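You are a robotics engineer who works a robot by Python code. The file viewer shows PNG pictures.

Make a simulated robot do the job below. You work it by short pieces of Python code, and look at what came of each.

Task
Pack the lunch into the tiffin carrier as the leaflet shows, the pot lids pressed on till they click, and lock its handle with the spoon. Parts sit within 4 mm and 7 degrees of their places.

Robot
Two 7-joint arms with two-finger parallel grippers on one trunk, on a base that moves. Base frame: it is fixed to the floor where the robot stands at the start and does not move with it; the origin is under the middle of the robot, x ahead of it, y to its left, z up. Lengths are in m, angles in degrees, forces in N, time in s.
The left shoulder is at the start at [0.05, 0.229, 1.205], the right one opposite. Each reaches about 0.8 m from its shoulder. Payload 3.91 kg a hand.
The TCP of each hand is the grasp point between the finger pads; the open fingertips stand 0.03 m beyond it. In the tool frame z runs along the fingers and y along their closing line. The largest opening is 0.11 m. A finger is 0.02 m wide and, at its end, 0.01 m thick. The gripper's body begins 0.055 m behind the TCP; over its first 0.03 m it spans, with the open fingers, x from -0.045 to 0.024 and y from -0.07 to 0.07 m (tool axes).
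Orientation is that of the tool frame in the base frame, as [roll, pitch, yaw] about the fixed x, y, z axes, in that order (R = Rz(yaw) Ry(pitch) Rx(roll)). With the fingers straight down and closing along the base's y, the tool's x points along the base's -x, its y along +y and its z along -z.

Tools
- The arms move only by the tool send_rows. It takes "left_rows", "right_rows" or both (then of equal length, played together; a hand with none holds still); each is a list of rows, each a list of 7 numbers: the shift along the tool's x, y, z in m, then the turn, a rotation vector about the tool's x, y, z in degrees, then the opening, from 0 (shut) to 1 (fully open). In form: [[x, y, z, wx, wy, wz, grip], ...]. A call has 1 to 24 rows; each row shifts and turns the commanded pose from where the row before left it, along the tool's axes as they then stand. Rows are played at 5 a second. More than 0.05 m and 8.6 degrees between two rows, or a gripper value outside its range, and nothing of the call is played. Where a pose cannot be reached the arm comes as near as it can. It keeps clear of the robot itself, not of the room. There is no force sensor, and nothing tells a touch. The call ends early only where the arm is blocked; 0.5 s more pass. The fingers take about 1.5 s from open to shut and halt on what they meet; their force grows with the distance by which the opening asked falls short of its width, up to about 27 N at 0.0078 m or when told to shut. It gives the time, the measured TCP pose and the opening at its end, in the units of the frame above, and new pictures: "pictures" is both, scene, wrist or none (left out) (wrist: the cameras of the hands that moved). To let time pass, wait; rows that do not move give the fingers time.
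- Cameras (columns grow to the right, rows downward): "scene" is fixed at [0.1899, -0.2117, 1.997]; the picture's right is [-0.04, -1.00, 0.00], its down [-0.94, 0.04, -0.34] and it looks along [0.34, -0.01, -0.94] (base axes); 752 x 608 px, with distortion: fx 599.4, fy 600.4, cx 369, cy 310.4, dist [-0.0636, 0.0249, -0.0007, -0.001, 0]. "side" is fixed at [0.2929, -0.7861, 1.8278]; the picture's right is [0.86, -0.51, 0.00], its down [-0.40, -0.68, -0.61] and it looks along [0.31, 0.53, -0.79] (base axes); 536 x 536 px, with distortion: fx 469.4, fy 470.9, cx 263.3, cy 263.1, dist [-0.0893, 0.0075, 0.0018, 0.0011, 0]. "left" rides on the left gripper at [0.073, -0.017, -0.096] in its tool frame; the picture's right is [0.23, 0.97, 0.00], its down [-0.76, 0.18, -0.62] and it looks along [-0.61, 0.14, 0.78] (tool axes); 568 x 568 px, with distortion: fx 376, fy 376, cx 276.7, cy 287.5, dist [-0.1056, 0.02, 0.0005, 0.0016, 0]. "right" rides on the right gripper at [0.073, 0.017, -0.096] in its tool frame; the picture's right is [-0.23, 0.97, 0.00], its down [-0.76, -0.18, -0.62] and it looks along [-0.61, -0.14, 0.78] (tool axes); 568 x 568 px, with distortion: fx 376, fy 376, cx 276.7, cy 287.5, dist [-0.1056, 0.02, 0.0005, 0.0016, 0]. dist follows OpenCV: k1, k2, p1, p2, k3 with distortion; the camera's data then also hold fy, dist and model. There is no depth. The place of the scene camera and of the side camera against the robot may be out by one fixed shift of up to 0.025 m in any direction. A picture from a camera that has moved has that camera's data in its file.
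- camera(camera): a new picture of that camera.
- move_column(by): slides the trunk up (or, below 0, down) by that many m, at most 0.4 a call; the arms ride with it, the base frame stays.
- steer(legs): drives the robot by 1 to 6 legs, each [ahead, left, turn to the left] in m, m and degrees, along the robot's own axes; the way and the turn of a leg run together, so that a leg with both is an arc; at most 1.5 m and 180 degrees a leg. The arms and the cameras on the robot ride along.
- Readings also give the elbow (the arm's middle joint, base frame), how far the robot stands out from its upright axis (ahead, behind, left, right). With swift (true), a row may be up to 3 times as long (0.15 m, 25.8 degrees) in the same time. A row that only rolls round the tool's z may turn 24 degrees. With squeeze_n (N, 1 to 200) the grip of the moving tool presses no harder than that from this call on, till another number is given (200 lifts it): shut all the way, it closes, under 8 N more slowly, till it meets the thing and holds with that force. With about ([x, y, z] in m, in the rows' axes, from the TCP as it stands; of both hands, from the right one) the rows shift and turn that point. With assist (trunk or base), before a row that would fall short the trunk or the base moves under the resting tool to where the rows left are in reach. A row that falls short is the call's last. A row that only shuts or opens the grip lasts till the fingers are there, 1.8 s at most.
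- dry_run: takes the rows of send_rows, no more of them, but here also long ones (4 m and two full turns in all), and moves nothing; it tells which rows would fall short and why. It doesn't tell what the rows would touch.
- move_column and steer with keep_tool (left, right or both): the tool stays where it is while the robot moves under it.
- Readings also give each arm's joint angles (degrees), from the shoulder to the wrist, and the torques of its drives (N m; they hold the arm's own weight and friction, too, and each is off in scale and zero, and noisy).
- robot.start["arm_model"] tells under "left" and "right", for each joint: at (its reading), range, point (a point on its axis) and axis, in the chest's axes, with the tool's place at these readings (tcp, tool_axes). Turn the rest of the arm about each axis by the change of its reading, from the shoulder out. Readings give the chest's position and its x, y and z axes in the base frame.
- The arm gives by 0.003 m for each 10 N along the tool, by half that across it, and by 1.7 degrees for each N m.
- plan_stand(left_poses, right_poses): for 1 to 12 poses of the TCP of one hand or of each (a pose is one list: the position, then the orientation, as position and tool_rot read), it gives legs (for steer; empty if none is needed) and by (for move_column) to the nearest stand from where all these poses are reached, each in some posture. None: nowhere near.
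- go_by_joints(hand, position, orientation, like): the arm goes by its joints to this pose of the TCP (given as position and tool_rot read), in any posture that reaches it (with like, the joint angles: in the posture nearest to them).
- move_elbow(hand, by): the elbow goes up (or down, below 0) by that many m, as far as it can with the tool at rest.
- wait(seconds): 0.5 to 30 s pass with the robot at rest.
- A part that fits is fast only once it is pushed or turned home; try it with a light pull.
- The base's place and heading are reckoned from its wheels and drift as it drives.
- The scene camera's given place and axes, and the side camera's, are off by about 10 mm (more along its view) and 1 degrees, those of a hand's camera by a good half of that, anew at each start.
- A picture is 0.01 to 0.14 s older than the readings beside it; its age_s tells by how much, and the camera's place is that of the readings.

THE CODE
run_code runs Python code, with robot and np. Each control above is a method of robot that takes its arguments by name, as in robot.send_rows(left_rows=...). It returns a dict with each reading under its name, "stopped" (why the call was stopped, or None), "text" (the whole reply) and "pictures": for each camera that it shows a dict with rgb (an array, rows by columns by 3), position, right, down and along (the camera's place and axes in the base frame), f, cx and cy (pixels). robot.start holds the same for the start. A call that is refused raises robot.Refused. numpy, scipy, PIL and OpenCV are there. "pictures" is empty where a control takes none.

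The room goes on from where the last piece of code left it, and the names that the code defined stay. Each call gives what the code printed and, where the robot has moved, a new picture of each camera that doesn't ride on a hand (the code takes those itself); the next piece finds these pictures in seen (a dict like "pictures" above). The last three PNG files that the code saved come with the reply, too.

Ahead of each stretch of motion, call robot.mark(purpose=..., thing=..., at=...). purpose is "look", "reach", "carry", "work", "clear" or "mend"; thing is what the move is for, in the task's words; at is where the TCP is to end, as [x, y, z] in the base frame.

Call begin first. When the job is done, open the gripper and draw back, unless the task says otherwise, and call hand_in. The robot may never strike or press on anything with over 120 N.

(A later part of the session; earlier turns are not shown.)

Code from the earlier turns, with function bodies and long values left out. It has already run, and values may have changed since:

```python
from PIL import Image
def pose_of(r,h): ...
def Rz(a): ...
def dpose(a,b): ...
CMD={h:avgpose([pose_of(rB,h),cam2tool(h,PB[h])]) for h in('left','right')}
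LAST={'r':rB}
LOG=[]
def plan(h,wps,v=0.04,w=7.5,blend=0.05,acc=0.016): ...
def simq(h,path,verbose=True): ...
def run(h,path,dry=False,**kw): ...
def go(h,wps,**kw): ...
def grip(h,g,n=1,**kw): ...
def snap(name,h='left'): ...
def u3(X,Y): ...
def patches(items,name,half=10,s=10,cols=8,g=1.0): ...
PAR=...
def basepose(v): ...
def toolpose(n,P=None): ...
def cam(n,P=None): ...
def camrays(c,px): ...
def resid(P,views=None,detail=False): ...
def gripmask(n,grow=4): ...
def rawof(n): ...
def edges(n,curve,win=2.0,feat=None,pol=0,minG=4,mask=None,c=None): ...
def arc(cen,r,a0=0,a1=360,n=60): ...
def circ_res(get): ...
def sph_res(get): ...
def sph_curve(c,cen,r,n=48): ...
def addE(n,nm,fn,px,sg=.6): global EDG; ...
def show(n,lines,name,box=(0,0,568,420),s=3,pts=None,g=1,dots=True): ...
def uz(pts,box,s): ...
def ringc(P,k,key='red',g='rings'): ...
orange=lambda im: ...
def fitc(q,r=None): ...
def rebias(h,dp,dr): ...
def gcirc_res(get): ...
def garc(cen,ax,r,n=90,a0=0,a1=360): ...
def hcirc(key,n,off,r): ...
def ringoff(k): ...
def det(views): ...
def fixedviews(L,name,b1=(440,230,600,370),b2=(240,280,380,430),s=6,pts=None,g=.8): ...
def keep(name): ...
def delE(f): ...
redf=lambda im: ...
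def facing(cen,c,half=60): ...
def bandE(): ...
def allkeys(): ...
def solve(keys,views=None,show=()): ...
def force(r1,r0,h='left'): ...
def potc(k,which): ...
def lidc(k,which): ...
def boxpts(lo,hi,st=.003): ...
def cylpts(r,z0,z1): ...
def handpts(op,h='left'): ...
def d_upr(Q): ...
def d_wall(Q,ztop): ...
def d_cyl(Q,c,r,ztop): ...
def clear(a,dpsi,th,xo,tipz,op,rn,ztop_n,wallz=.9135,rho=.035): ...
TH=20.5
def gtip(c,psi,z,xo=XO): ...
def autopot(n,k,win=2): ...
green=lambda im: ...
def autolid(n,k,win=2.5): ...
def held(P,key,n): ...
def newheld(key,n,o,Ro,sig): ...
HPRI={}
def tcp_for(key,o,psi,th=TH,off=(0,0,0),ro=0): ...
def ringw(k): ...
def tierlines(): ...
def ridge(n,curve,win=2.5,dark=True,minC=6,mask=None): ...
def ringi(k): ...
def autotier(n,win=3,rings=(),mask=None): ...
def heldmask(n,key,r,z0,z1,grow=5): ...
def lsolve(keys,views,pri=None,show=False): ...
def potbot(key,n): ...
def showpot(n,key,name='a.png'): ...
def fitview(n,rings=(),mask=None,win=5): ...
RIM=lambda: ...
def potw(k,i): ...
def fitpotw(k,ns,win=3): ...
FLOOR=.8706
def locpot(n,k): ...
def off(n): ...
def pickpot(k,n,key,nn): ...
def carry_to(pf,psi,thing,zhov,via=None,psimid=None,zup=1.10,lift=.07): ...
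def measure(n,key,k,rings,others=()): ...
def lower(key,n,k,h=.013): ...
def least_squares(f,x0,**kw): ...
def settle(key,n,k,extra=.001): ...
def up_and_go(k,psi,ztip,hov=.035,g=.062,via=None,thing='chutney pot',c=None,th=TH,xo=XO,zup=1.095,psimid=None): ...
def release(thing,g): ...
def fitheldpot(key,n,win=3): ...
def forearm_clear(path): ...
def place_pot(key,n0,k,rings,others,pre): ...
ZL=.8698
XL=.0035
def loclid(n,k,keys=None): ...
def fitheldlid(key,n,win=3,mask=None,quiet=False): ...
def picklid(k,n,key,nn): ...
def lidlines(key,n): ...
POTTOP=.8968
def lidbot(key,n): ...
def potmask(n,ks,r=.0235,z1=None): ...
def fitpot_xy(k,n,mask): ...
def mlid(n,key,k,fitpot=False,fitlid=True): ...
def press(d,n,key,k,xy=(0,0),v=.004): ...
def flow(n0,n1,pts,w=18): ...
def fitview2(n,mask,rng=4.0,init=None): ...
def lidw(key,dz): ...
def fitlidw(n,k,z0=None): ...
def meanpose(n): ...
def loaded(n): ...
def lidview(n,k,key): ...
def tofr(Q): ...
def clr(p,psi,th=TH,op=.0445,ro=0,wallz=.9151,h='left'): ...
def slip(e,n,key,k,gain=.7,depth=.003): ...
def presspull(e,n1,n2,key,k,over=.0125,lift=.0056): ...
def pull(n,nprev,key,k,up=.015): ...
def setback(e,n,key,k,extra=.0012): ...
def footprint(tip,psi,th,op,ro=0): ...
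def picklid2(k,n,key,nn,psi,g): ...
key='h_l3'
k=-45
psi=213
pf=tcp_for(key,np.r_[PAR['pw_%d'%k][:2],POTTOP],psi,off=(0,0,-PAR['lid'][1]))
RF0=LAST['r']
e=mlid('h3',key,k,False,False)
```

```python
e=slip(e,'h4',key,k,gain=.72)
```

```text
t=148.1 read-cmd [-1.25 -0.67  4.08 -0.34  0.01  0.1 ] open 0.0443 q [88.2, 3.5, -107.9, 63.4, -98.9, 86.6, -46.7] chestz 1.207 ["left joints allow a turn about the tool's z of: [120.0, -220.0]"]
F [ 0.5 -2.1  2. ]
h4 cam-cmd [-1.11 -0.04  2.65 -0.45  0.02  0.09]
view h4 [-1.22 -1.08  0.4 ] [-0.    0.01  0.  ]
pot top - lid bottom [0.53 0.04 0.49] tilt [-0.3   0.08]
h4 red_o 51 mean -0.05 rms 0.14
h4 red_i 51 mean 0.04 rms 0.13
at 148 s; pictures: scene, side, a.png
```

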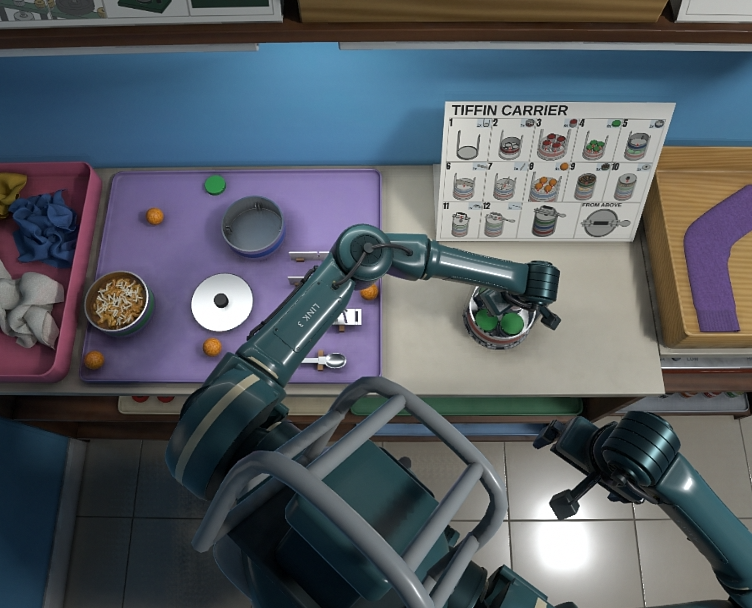

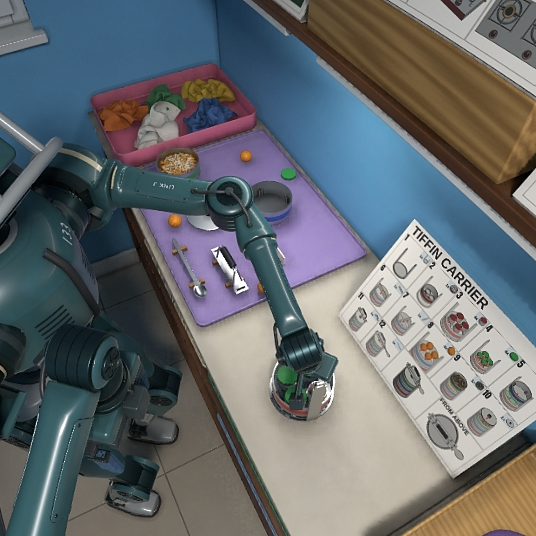

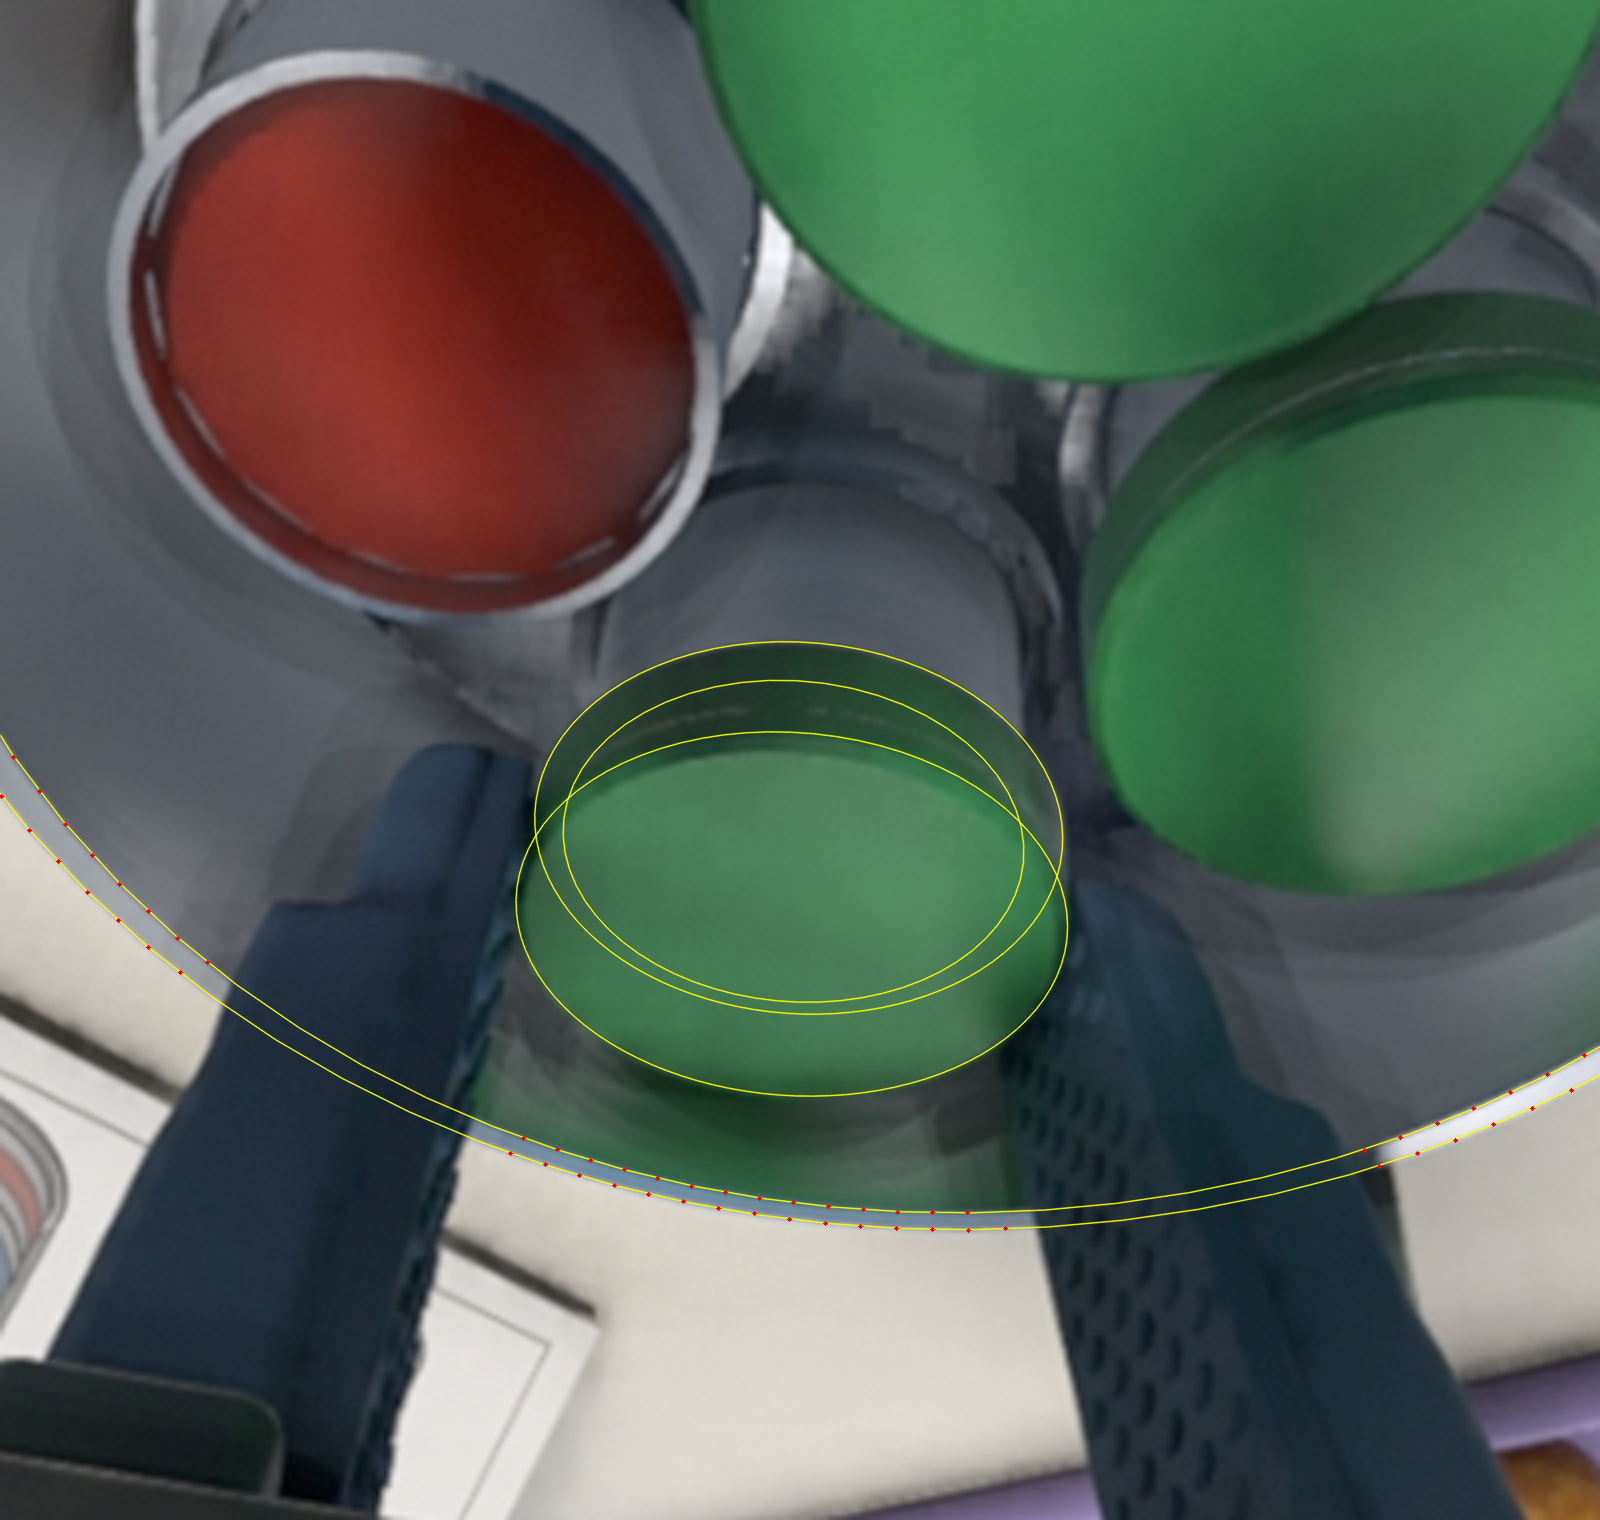

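```python
go('left',[dict(d=[0,0,-.003],v=.003)]);print('F',force(LAST['r'],RF0));snap('h5');e=mlid('h5',key,k,False,False)
```

```text
t=148.6 read-cmd [-0.75 -0.77  0.98 -0.13  0.03  0.07] open 0.0443 q [87.8, 3.4, -108.1, 63.2, -99.0, 86.4, -46.7] chestz 1.2068 ["left joints allow a turn about the tool's z of: [120.0, -220.0]"]
F [-0.4 -0.4  0.7]
h5 cam-cmd [-1.89 -0.74  1.17 -0.08  0.19  0.08]
view h5 [-1.57 -0.43  0.69] [-0.01  0.02 -0.  ]
pot top - lid bottom [ 1.   -0.45  4.72] tilt [-0.23 -0.11]
h5 red_o 50 mean -0.06 rms 0.14
h5 red_i 52 mean 0.05 rms 0.12
at 149 s; pictures: scene, side, a.png
```

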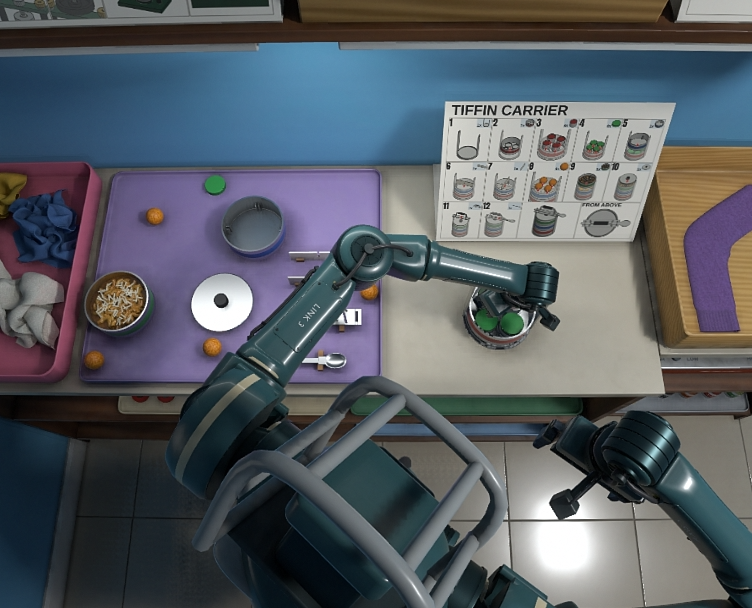

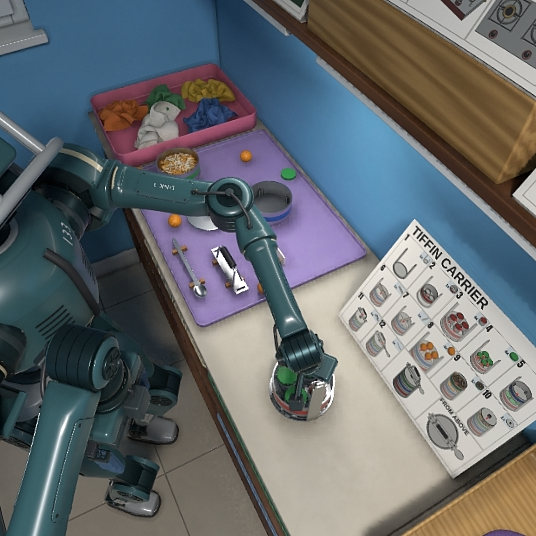

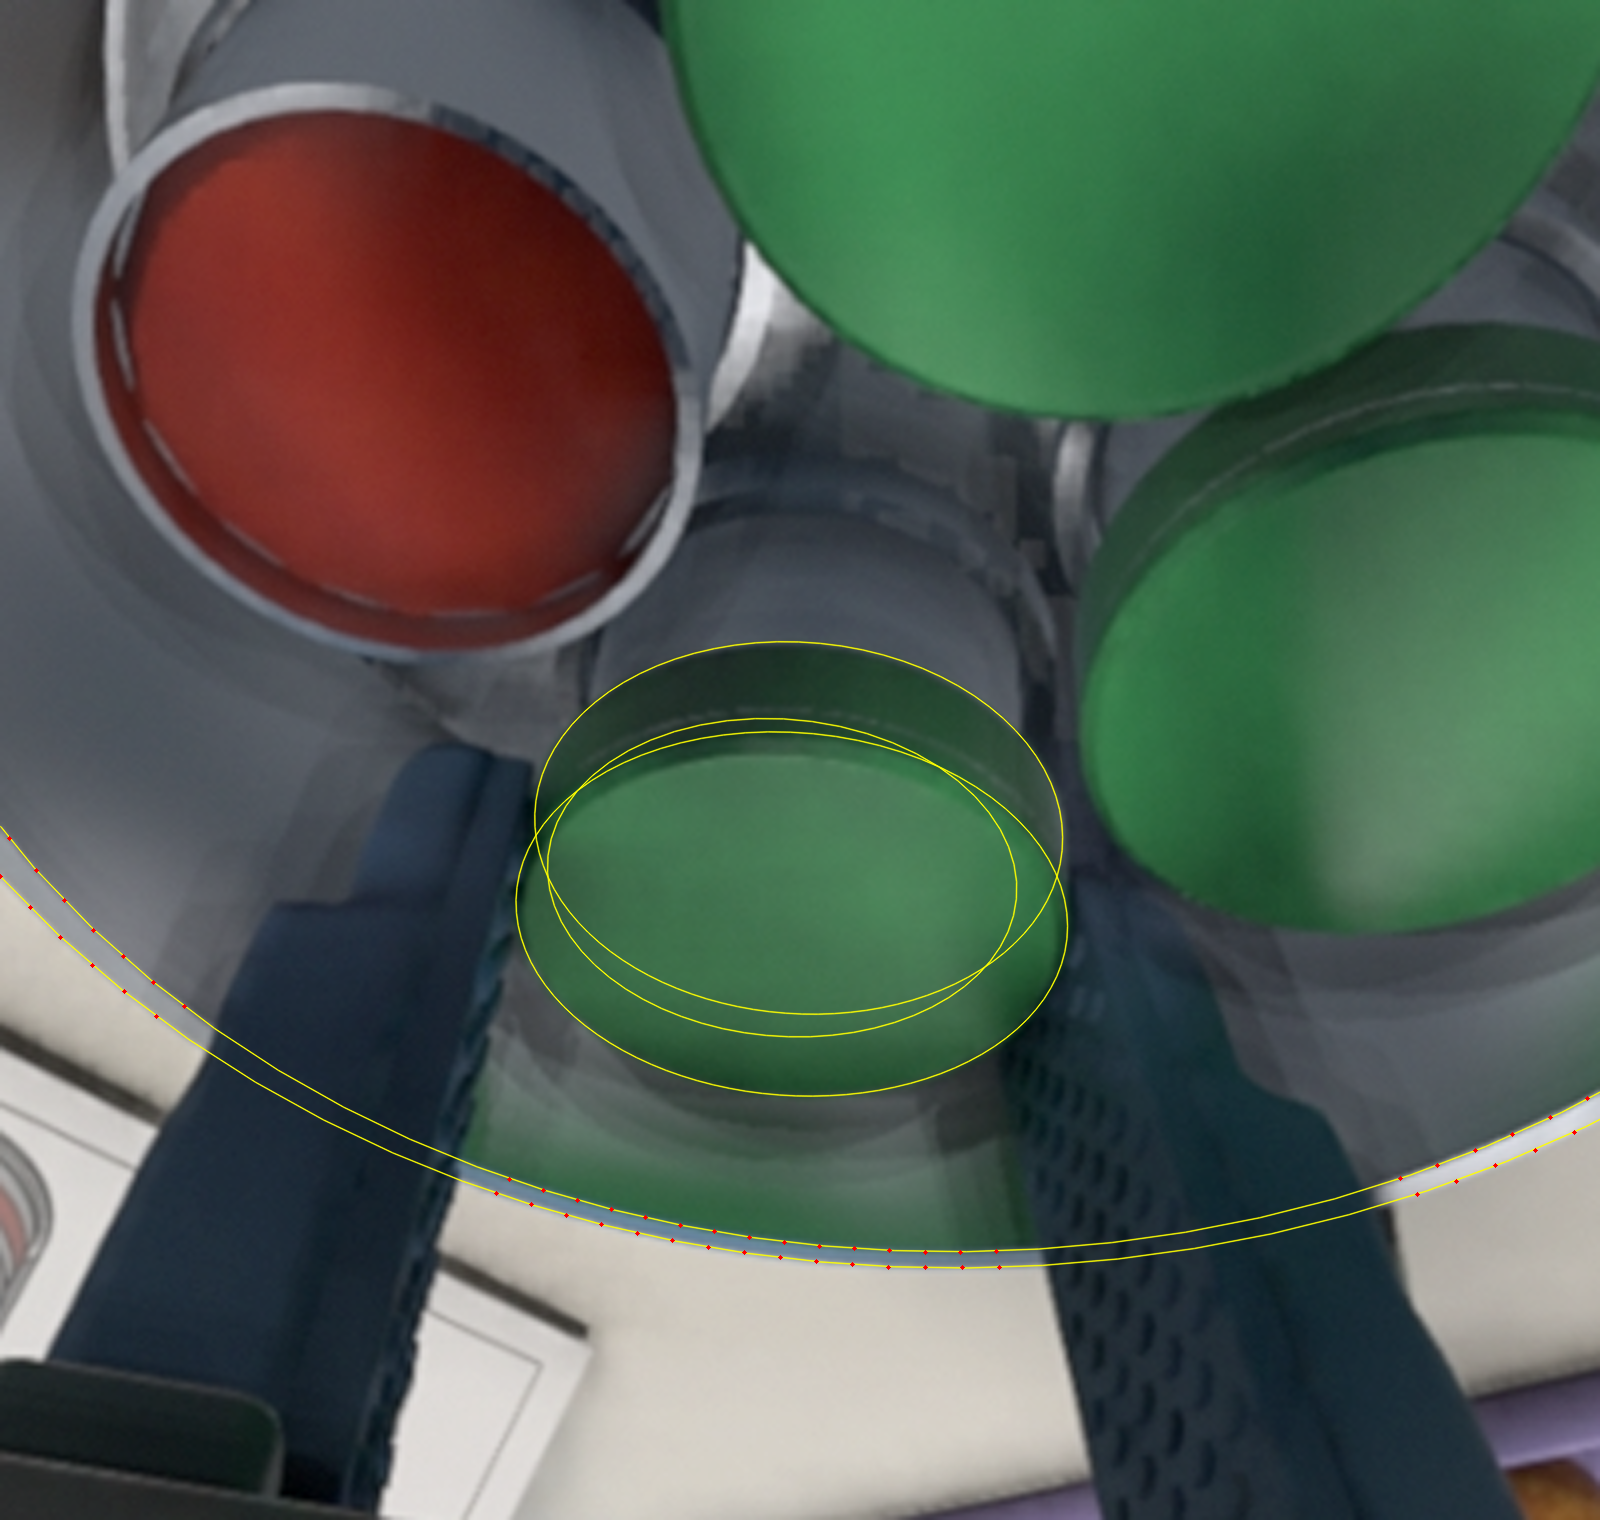

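```python
ph=presspull(e*[.5,.5,1],'h6','h7',key,k,over=.012)
dz=dpose(pose_of(LAST['r'],'left'),CMD['left'])[2]/1000
def pull(n,nprev,key,k,up=.015):
    go('left',[dict(d=[0,0,up],v=.008)]);print('F',force(LAST['r'],RF0));snap(n);PAR['v_'+n]=np.zeros(6)
    HPRI[key][1][[0,2]]=.004;fitheldlid(key,n,8);fitheldlid(key,n,3)
    fitview2(n,heldmask(n,key,.0228,0,-.0097)|potmask(n,(45,135,-45,-135)),rng=2.5)
    b=lidbot(key,n);e=np.r_[PAR['pw_%d'%k][:2],POTTOP]-b;print('pot top - lid bottom',(e*1000).round(2),'ring - lid',((ringw(k)-b)[:2]*1000).round(2))
    foot=b+[0,0,.0056-(POTTOP-FLOOR)]
    A=show(n,[arc(foot,.0195),arc(*ringi(k)(PAR)),arc(b,.0223)],None,(200,95,370,225),6,g=.6,dots=False)[:540]
    out=[A]
    for m in(n,nprev):
        B=show(m,[],None,(200,95,370,225),6,g=.6,dots=False)[:540]
        lo=np.percentile(B[60:360,250:780],[1,99]);out.append(np.clip((B.astype(float)-lo[0])/(lo[1]-lo[0])*255,0,255).astype(np.uint8))
    Image.fromarray(np.vstack(out)).save('a.png');return e
e=pull('h7','h5',key,k,up=dz+.0042)
```

```text
t=149.6 read-cmd [-1.4  -1.66 12.36  0.24 -0.2   0.14] open 0.0443 q [87.2, 2.4, -108.2, 61.1, -99.1, 86.6, -47.5] chestz 1.2066 ["left joints allow a turn about the tool's z of: [120.0, -220.0]"]
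F [-4.5  7.  22.2]
h6 cam-cmd [-0.82 -1.67 11.42  0.31 -0.1   0.17]
view h6 [-1.26 -1.52  1.39] [0.   0.01 0.  ]
h6 pot top - lid bottom [0.95 0.74 5.73]
h6 red_o 50 mean -0.06 rms 0.16
h6 red_i 52 mean 0.04 rms 0.12
h6 lwt 23 mean -0.02 rms 0.19
h6 lwb 22 mean 0.02 rms 0.27
t=150.6 read-cmd [-1.9  -1.46  1.   -0.13  0.03  0.07] open 0.0443 q [88.1, 3.1, -107.9, 62.6, -98.8, 86.8, -47.1] chestz 1.2072 ["left joints allow a turn about the tool's z of: [120.0, -220.0]"]
F [ 0.4  1.  -0.7]
h7 cam-cmd [-0.79 -1.21  1.15 -0.07  0.16  0.16]
h_l3 [ 2.23 -0.   22.13] [-0.07 -0.02  0.  ]
h_l3 [ 2.21 -0.01 22.19] [-0.07 -0.1   0.  ]
view h7 [-1.5  -1.8   0.86] [0.   0.02 0.  ]
pot top - lid bottom [0.72 1.39 0.46] ring - lid [-0.14  1.24]
at 151 s; pictures: scene, side, a.png
```

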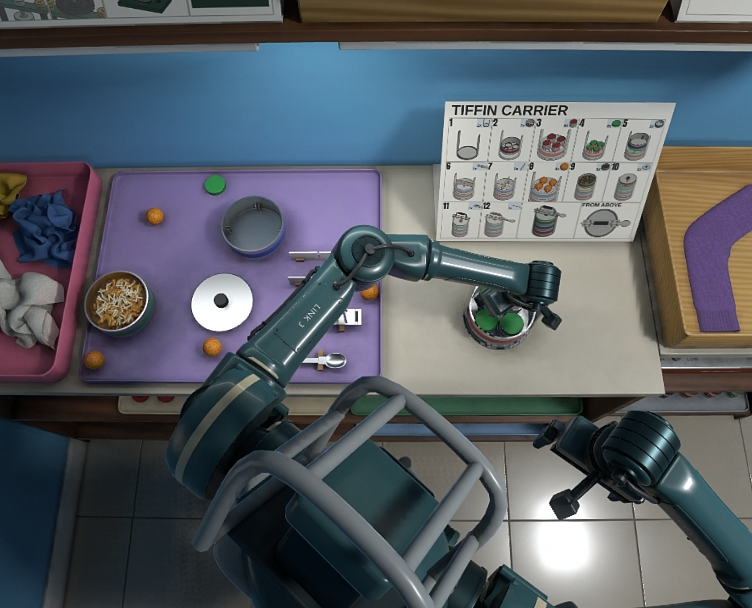

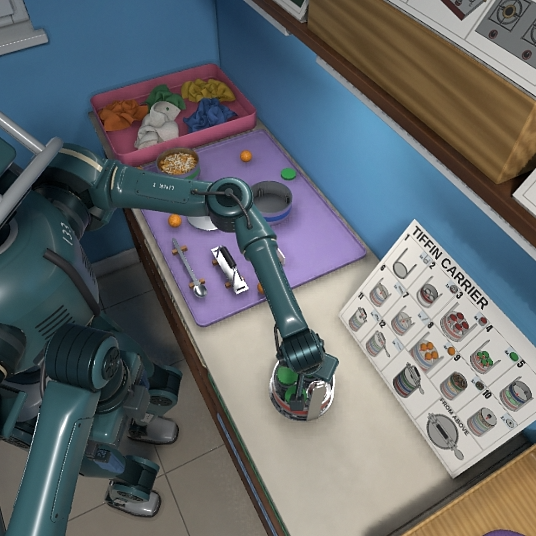

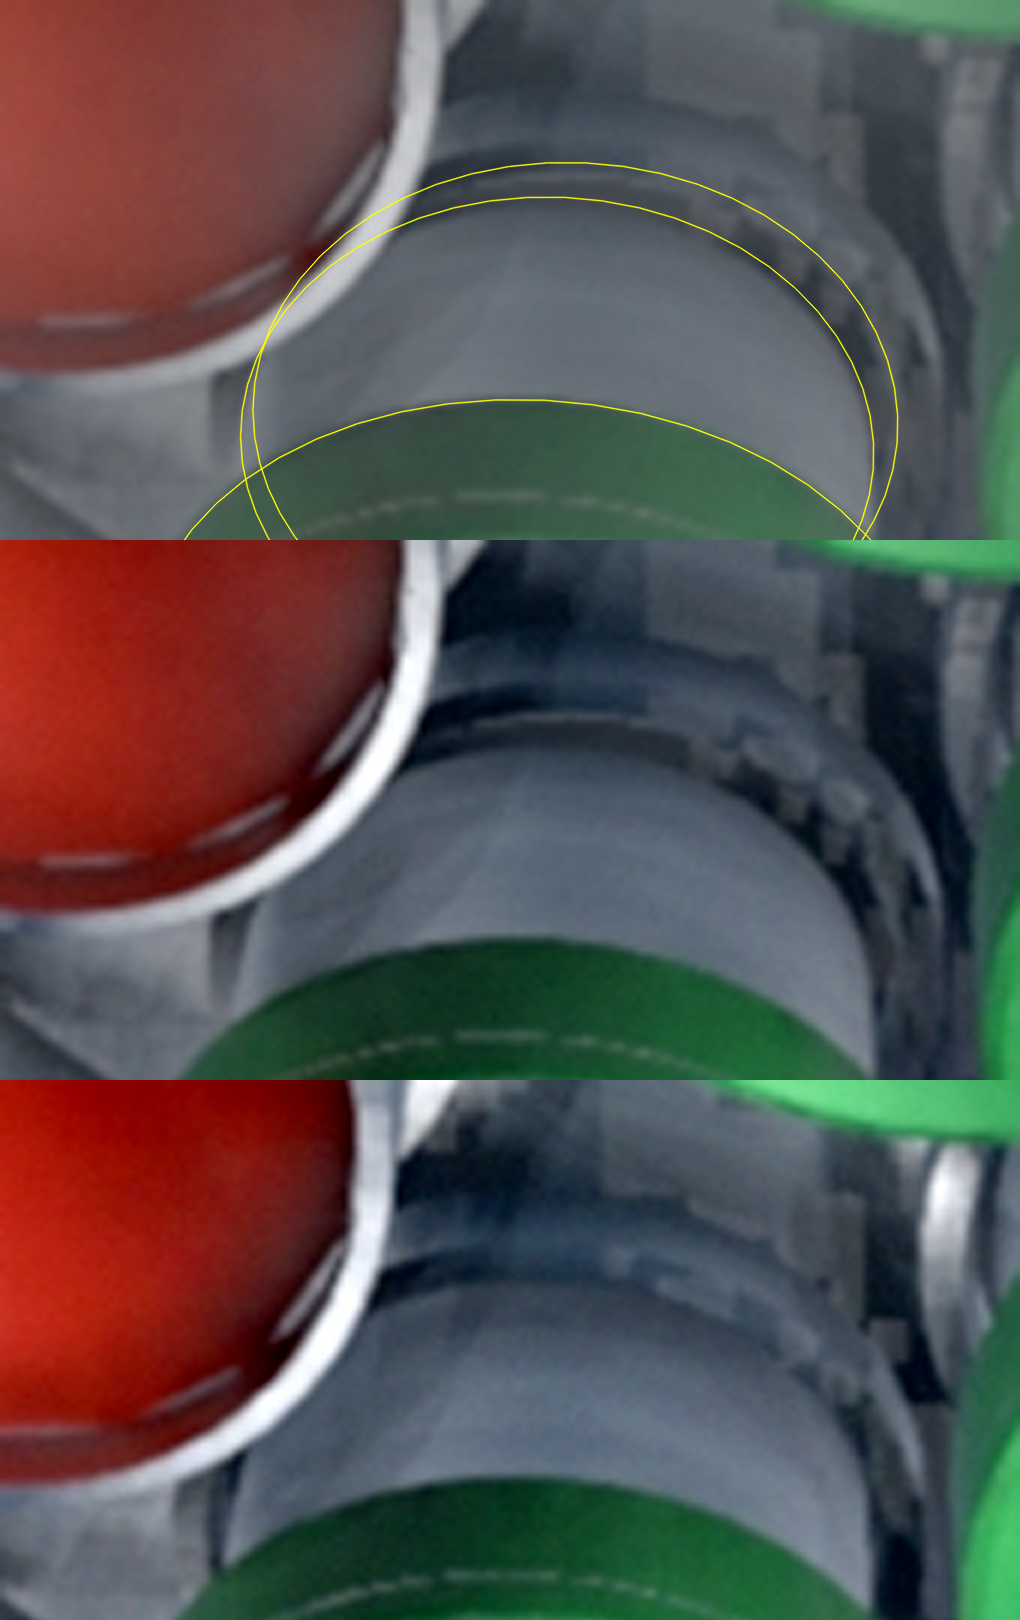

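```python
e=setback(np.r_[0,.0014,e[2]],'h8',key,k,extra=.002)
assert abs(e[2]-.0056)<.001
release('pot lid',.049)
up_and_go('G2',205,ZL,hov=.03,g=.062,thing='pot lid',xo=XL,zup=1.095,via=np.array([.68,-.25]))
snap('i0');loclid('i0','G2');lsolve(['q_G2','v_i0'],['i0'],show=True);det(['i0'])
show('i0',[arc(*lidc('G2','t')(PAR)),arc(*lidc('G2','b')(PAR))]+footprint(gtip(PAR['q_G2'],205,ZL,XL),205,TH,.056),'a.png',(0,0,568,400),3);
```

```text
t=151.2 read-cmd [-0.7  -1.62  4.54 -0.11  0.17 -0.1 ] open 0.0443 q [87.6, 3.2, -108.1, 62.6, -99.0, 86.3, -47.0] chestz 1.2074 ["left joints allow a turn about the tool's z of: [120.0, -220.0]"]
F [-1.5 -1.9  0.1]
h8 cam-cmd [ 0.27 -1.35  2.67 -0.25  0.15 -0.05]
view h8 [-1.91 -1.82  0.49] [0.01 0.01 0.  ]
h8 pot top - lid bottom [0.56 0.31 5.78]
h8 red_o 49 mean -0.06 rms 0.14
h8 red_i 51 mean 0.04 rms 0.14
h8 lwt 23 mean -0.02 rms 0.18
h8 lwb 21 mean 0.02 rms 0.32
t=151.8 read-cmd [ 0.1  -1.82  3.24 -0.19  0.12  0.07] open 0.0491 q [87.6, 3.5, -108.1, 62.8, -99.1, 86.1, -47.0] chestz 1.2074 ["left joints allow a turn about the tool's z of: [120.0, -220.0]"]
rows 21 err 0.0 minmargin [52. 27. 22. 39. 58. 16. 48.] end [ 101.   79. -125.   67.  -96.   57. -123.]
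t=156.4 read-cmd [-0.47 -1.6   2.8   0.3   0.03  0.31] open 0.0613 q [90.3, 79.8, -110.5, 66.9, -100.1, 59.3, -122.9] chestz 1.2073 ["left joints allow a turn about the tool's z of: [50.0, -290.0]"]
i0 cam-cmd [-0.79 -1.54  3.04  0.28  0.13  0.22]
G2 [0.8923 0.1081] moved [-0.4  2. ]
i0 G2t 24 mean -0.5 rms 0.53
i0 G2b 19 mean -0.32 rms 0.35
q_G2 [892.88 108.47] +- [0.82 0.82]
v_i0 [-0.   -0.    0.89  0.    0.02  0.  ] +- [0.8  0.8  0.28 1.19 1.19 1.2 ]
i0 G2t 24 mean -0.05 rms 0.16
i0 G2b 19 mean -0.02 rms 0.12
at 156 s; pictures: scene, side, a.png
```

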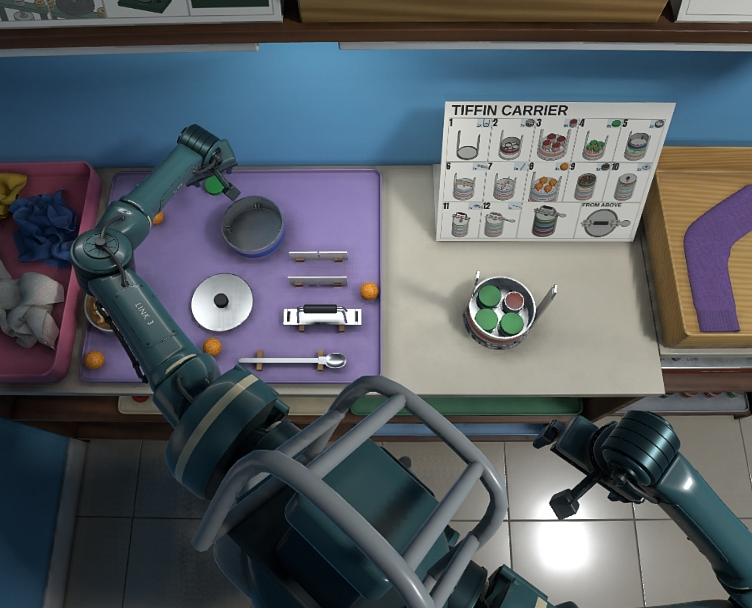

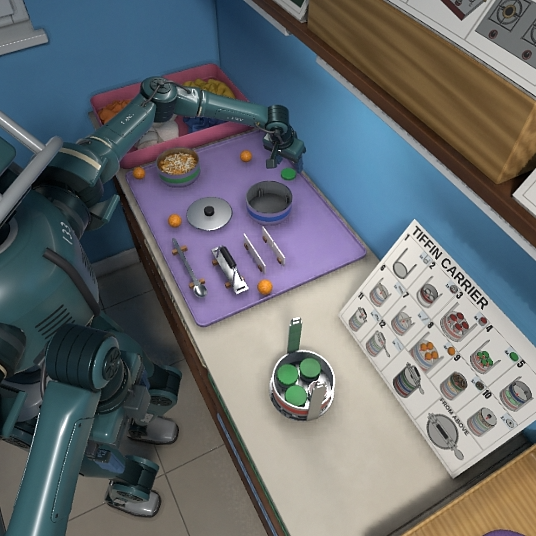

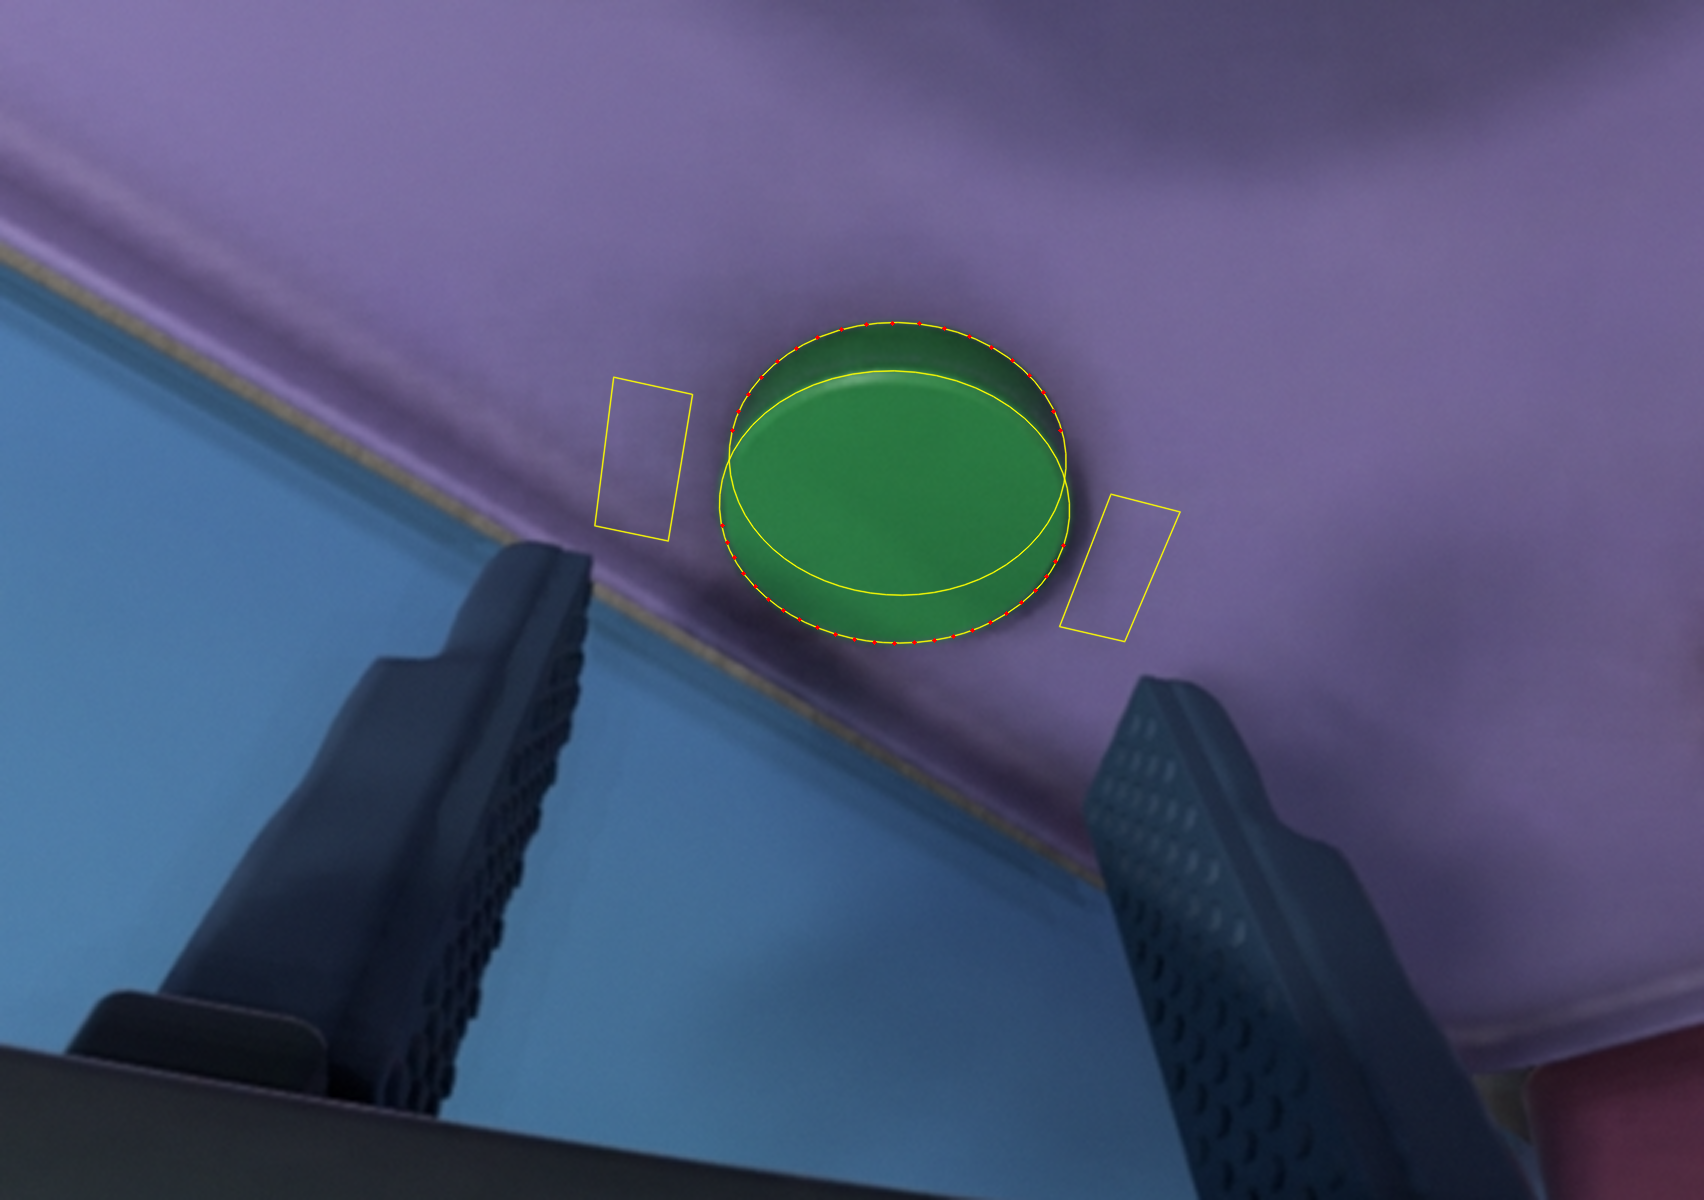

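```python
keep('i0')
ZL0=ZL;ZL=ZL0+.0007
picklid2('G2','i0','h_l4','i1',203,.055);ZL=ZL0
key='h_l4';k=-135;psi=121.3
pf=tcp_for(key,np.r_[PAR['pw_%d'%k][:2],POTTOP],psi,off=(0,0,-PAR['lid'][1]));print(pf,clr(pf,psi))
forearm_clear(plan('left',[dict(d=[0,0,.07]),dict(p=np.r_[pf[:2],1.095],psi=psi),dict(p=pf-[0,0,.01])],v=.047))
show('i1',lidlines(key,'i1'),'a.png',(150,100,420,340),3,g=.7);
```

```text
t=157.6 read-cmd [-1.65  0.32  2.64  0.25 -0.11 -0.03] open 0.0554 q [92.3, 77.8, -120.5, 64.6, -95.3, 51.8, -125.2] chestz 1.2044 ["left joints allow a turn about the tool's z of: [40.0, -290.0]"]
F [-6.7 -0.1  6.4]
t=158.6 read-cmd [-1.65  0.22  2.74  0.25 -0.11 -0.03] open 0.0444 q [92.3, 77.8, -120.4, 64.6, -95.3, 51.8, -125.2] chestz 1.2044 ["left joints allow a turn about the tool's z of: [40.0, -290.0]"]
i1 cam-cmd [-1.45 -0.13  1.43  0.32  0.04 -0.  ]
[ 1.09541871 -1.29459004 23.24515734]
h_l4 [ 1.1  -0.13 23.99] [-0.05 -0.33  0.  ]
i1 ht 22 mean -0.02 rms 0.2
i1 hb 22 mean 0.02 rms 0.18
[ 0.58281346 -0.50517548  0.9293296 ] [ 9.8  7.8 32.3  2.8]
elbow [ 0.586 -0.167  1.195] wrist [ 0.548 -0.448  1.097] axis-to-tips [0.069 0.112]
at 159 s; pictures: scene, side, a.png
```

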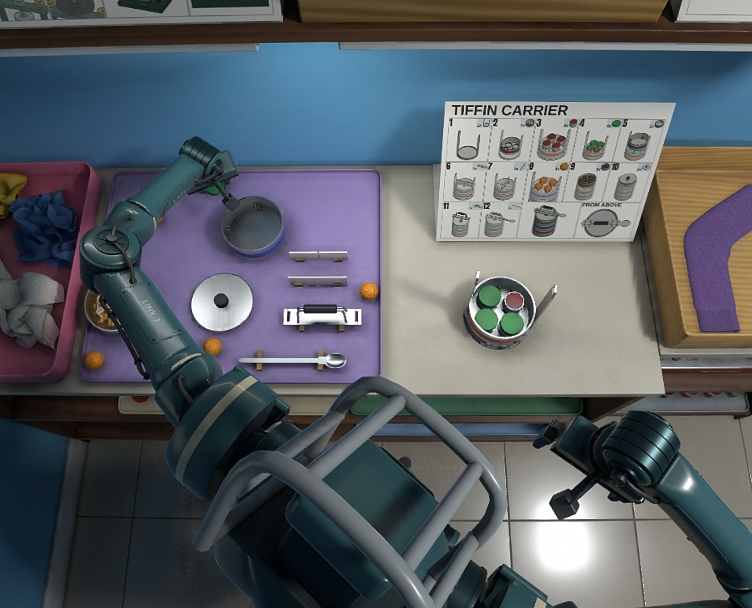

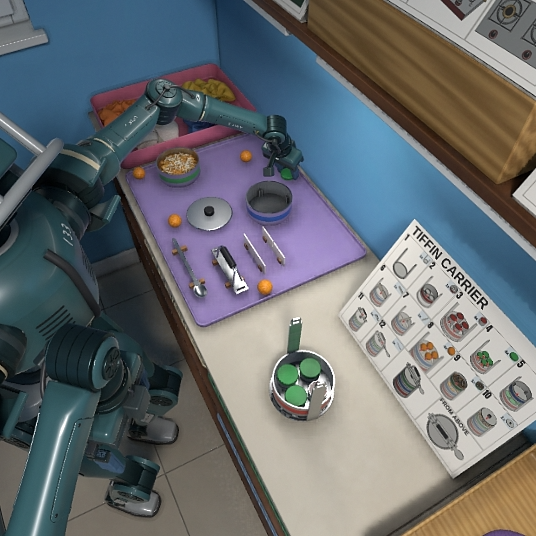

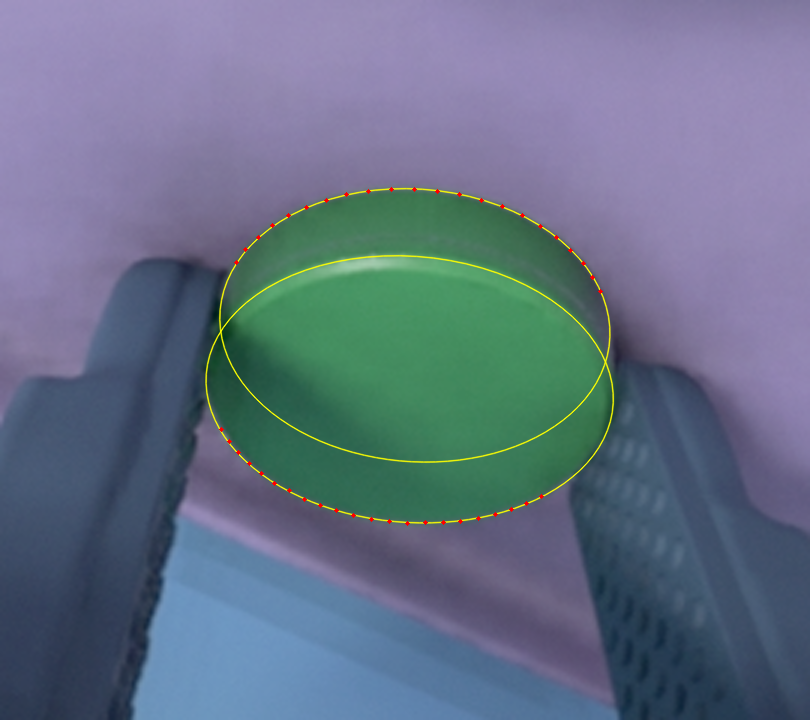

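```python
p0=CMD['left'][0];mid=np.r_[p0[:2]*.42+pf[:2]*.58,1.10]
path=plan('left',[dict(d=[0,0,.075],v=.03),dict(p=mid,psi=160,b=.08),dict(p=np.r_[pf[:2],1.095],psi=psi,b=.025),dict(p=np.r_[pf[:2],pf[2]+.04],v=.03)],v=.047,w=8.3,acc=.02)
Q=simq('left',path);assert Q[:,6].min()>-168
carry_to(pf,psi,'pot lid',pf[2]+.04,zup=1.09,psimid=160,lift=.075)
snap('i2');e=mlid('i2',key,k,True)
```

```text
rows 22 err 0.0 minmargin [57. 38. 28. 38. 59. 34. 37.] end [  94.   15. -106.   80.  -99.   61. -131.]
rows 22 err 0.0 minmargin [57. 38. 28. 38. 59. 34. 37.] end [  94.   15. -106.   80.  -99.   61. -131.]
t=163.5 read-cmd [-0.11 -0.62  2.77 -0.32  0.14  0.19] open 0.0444 q [92.2, 15.5, -103.9, 80.1, -101.3, 62.8, -130.9] chestz 1.2061 ["left joints allow a turn about the tool's z of: [40.0, -330.0]"]
i2 cam-cmd [-0.62 -0.66  1.16 -0.05  0.1   0.29]
h_l4 [ 1.21 -0.02 23.94] [ 0.04 -0.21 -0.  ]
view i2 [-1.23 -0.35  0.09] [0. 0. 0.]
pot -135 [ 0.5859 -0.5107  0.8968] off ring [0.07 0.06]
pot top - lid bottom [  0.9    1.55 -41.42] tilt [0.2  0.32]
i2 ht 22 mean -0.03 rms 0.22
i2 hb 25 mean 0.01 rms 0.17
i2 red_o 51 mean -0.02 rms 0.15
i2 red_i 53 mean 0.01 rms 0.21
i2 pw-135i 29 mean -0.12 rms 0.33
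at 163 s; pictures: scene, side, a.png
```

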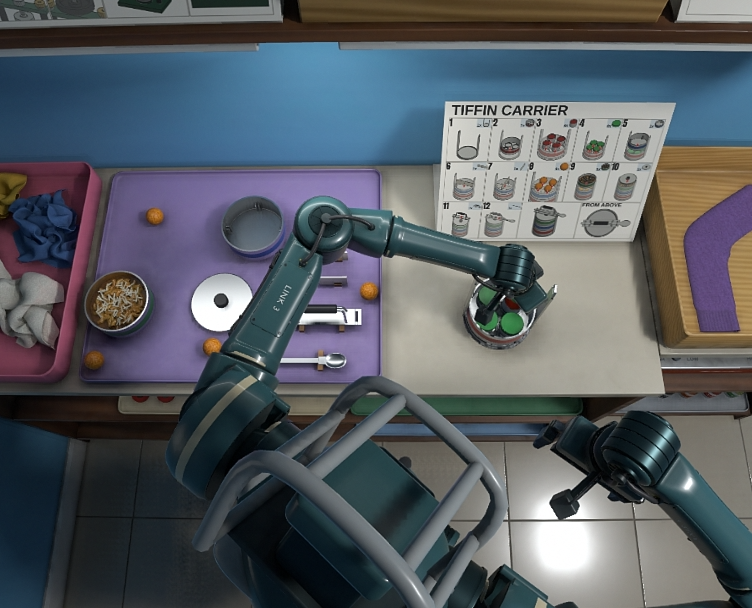

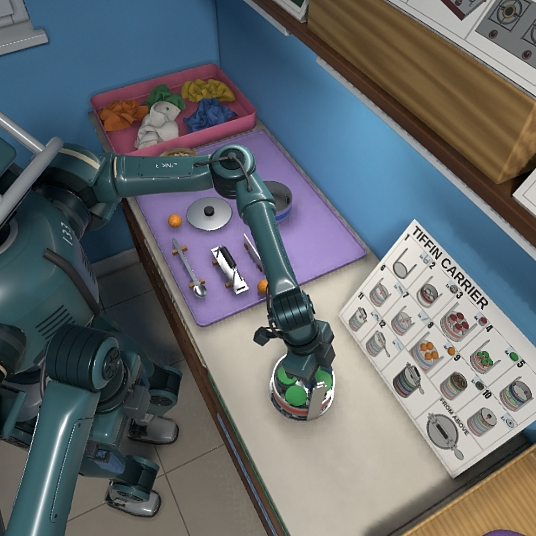

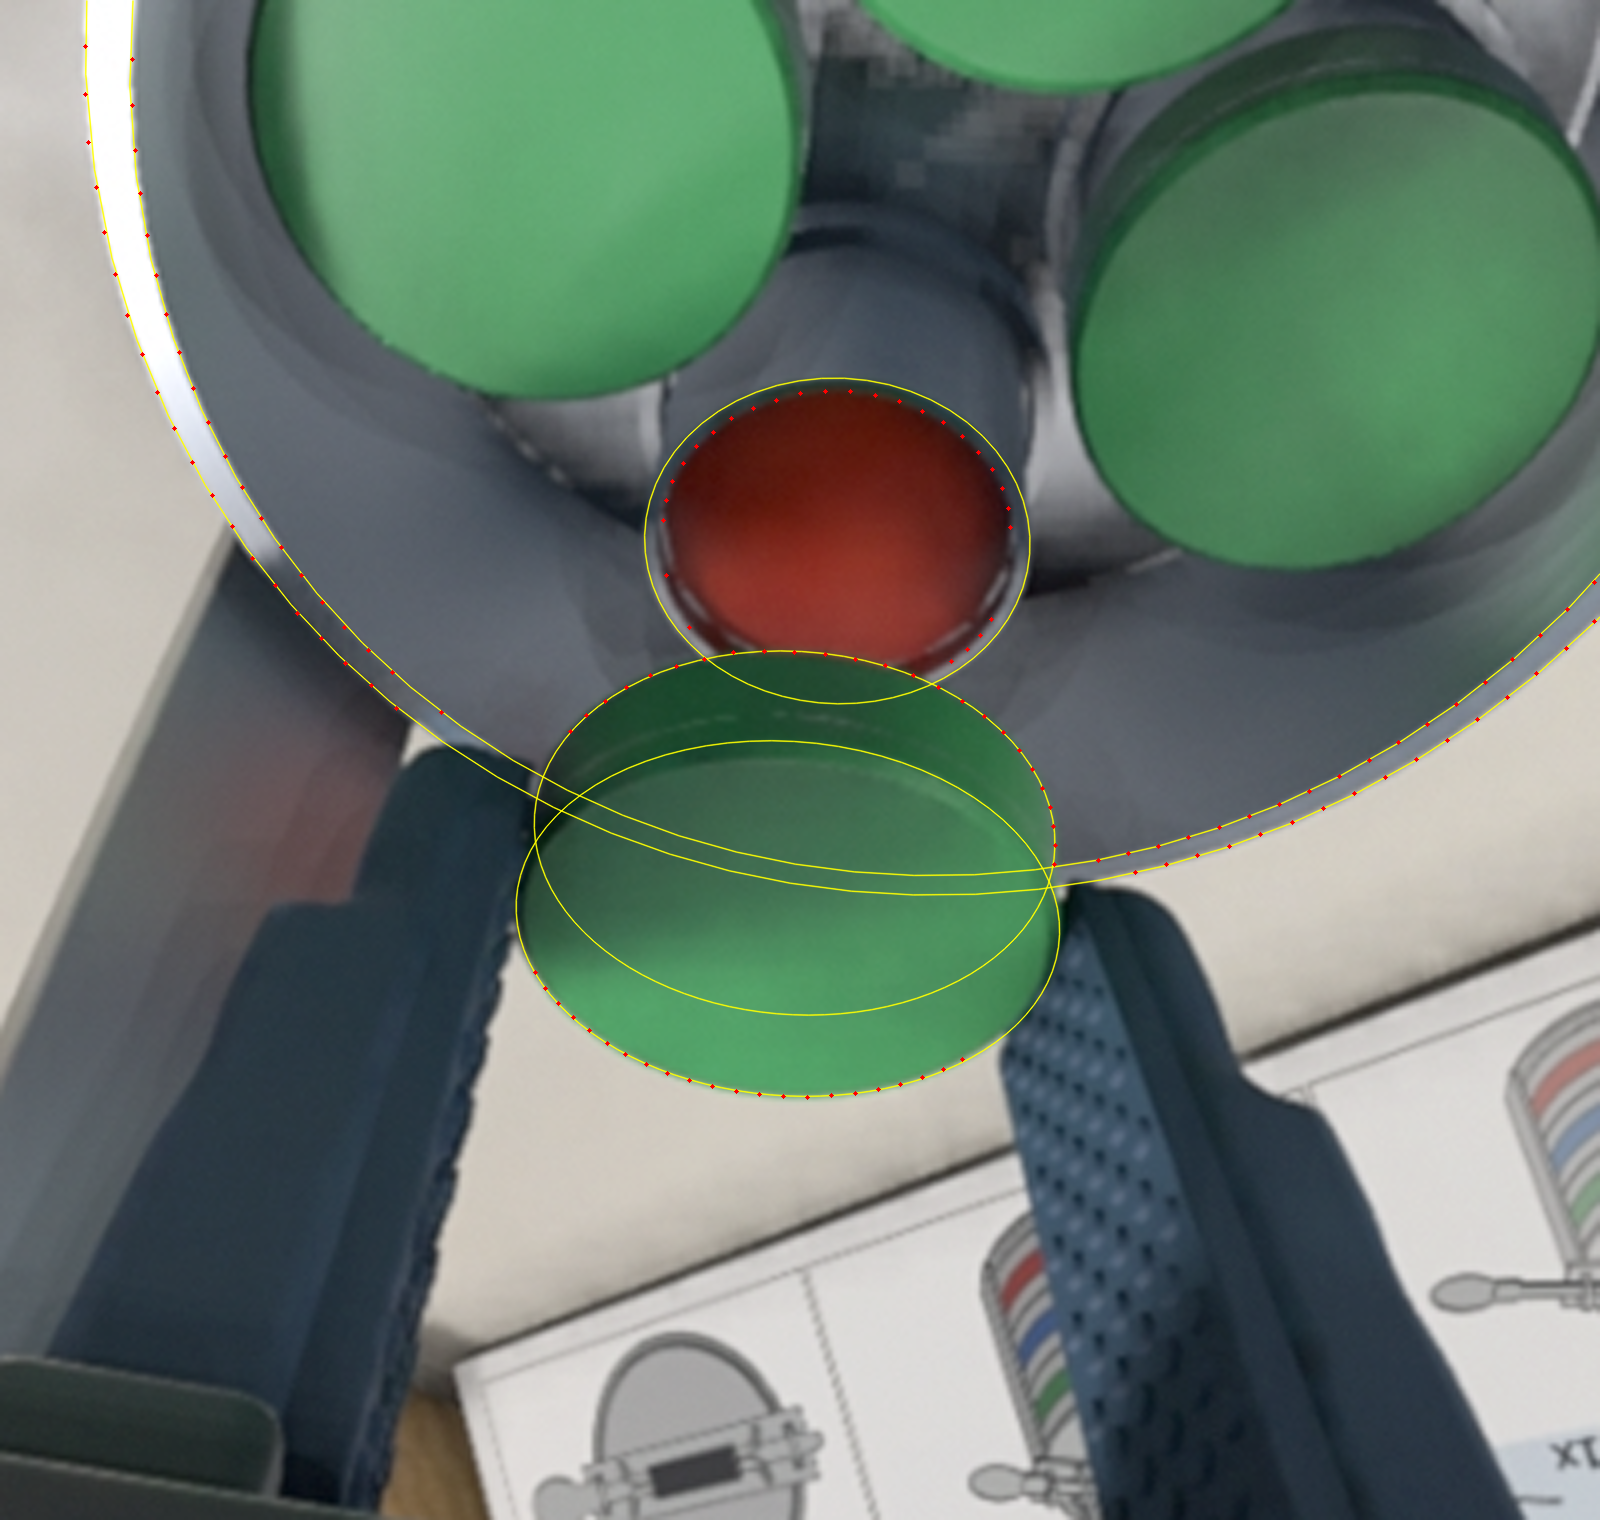

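```python
go('left',[dict(d=[e[0]*.85,e[1]*.85,e[2]+.004],v=.012)]);RF0=LAST['r']
snap('i3');e=mlid('i3',key,k,False,False)
```

```text
t=164.7 read-cmd [-0.08 -0.44  3.19 -0.27  0.06  0.23] open 0.0444 q [88.7, 14.8, -105.7, 78.4, -104.1, 59.7, -130.2] chestz 1.2061 ["left joints allow a turn about the tool's z of: [40.0, -330.0]"]
i3 cam-cmd [-0.37 -2.14  2.06 -0.07  0.14  0.26]
view i3 [-0.83 -0.26  0.77] [-0. -0.  0.]
pot top - lid bottom [-0.38  0.57 -5.12] tilt [0.18 0.32]
i3 red_o 52 mean -0.03 rms 0.12
i3 red_i 53 mean 0.01 rms 0.14
at 165 s; pictures: scene, side, a.png
```

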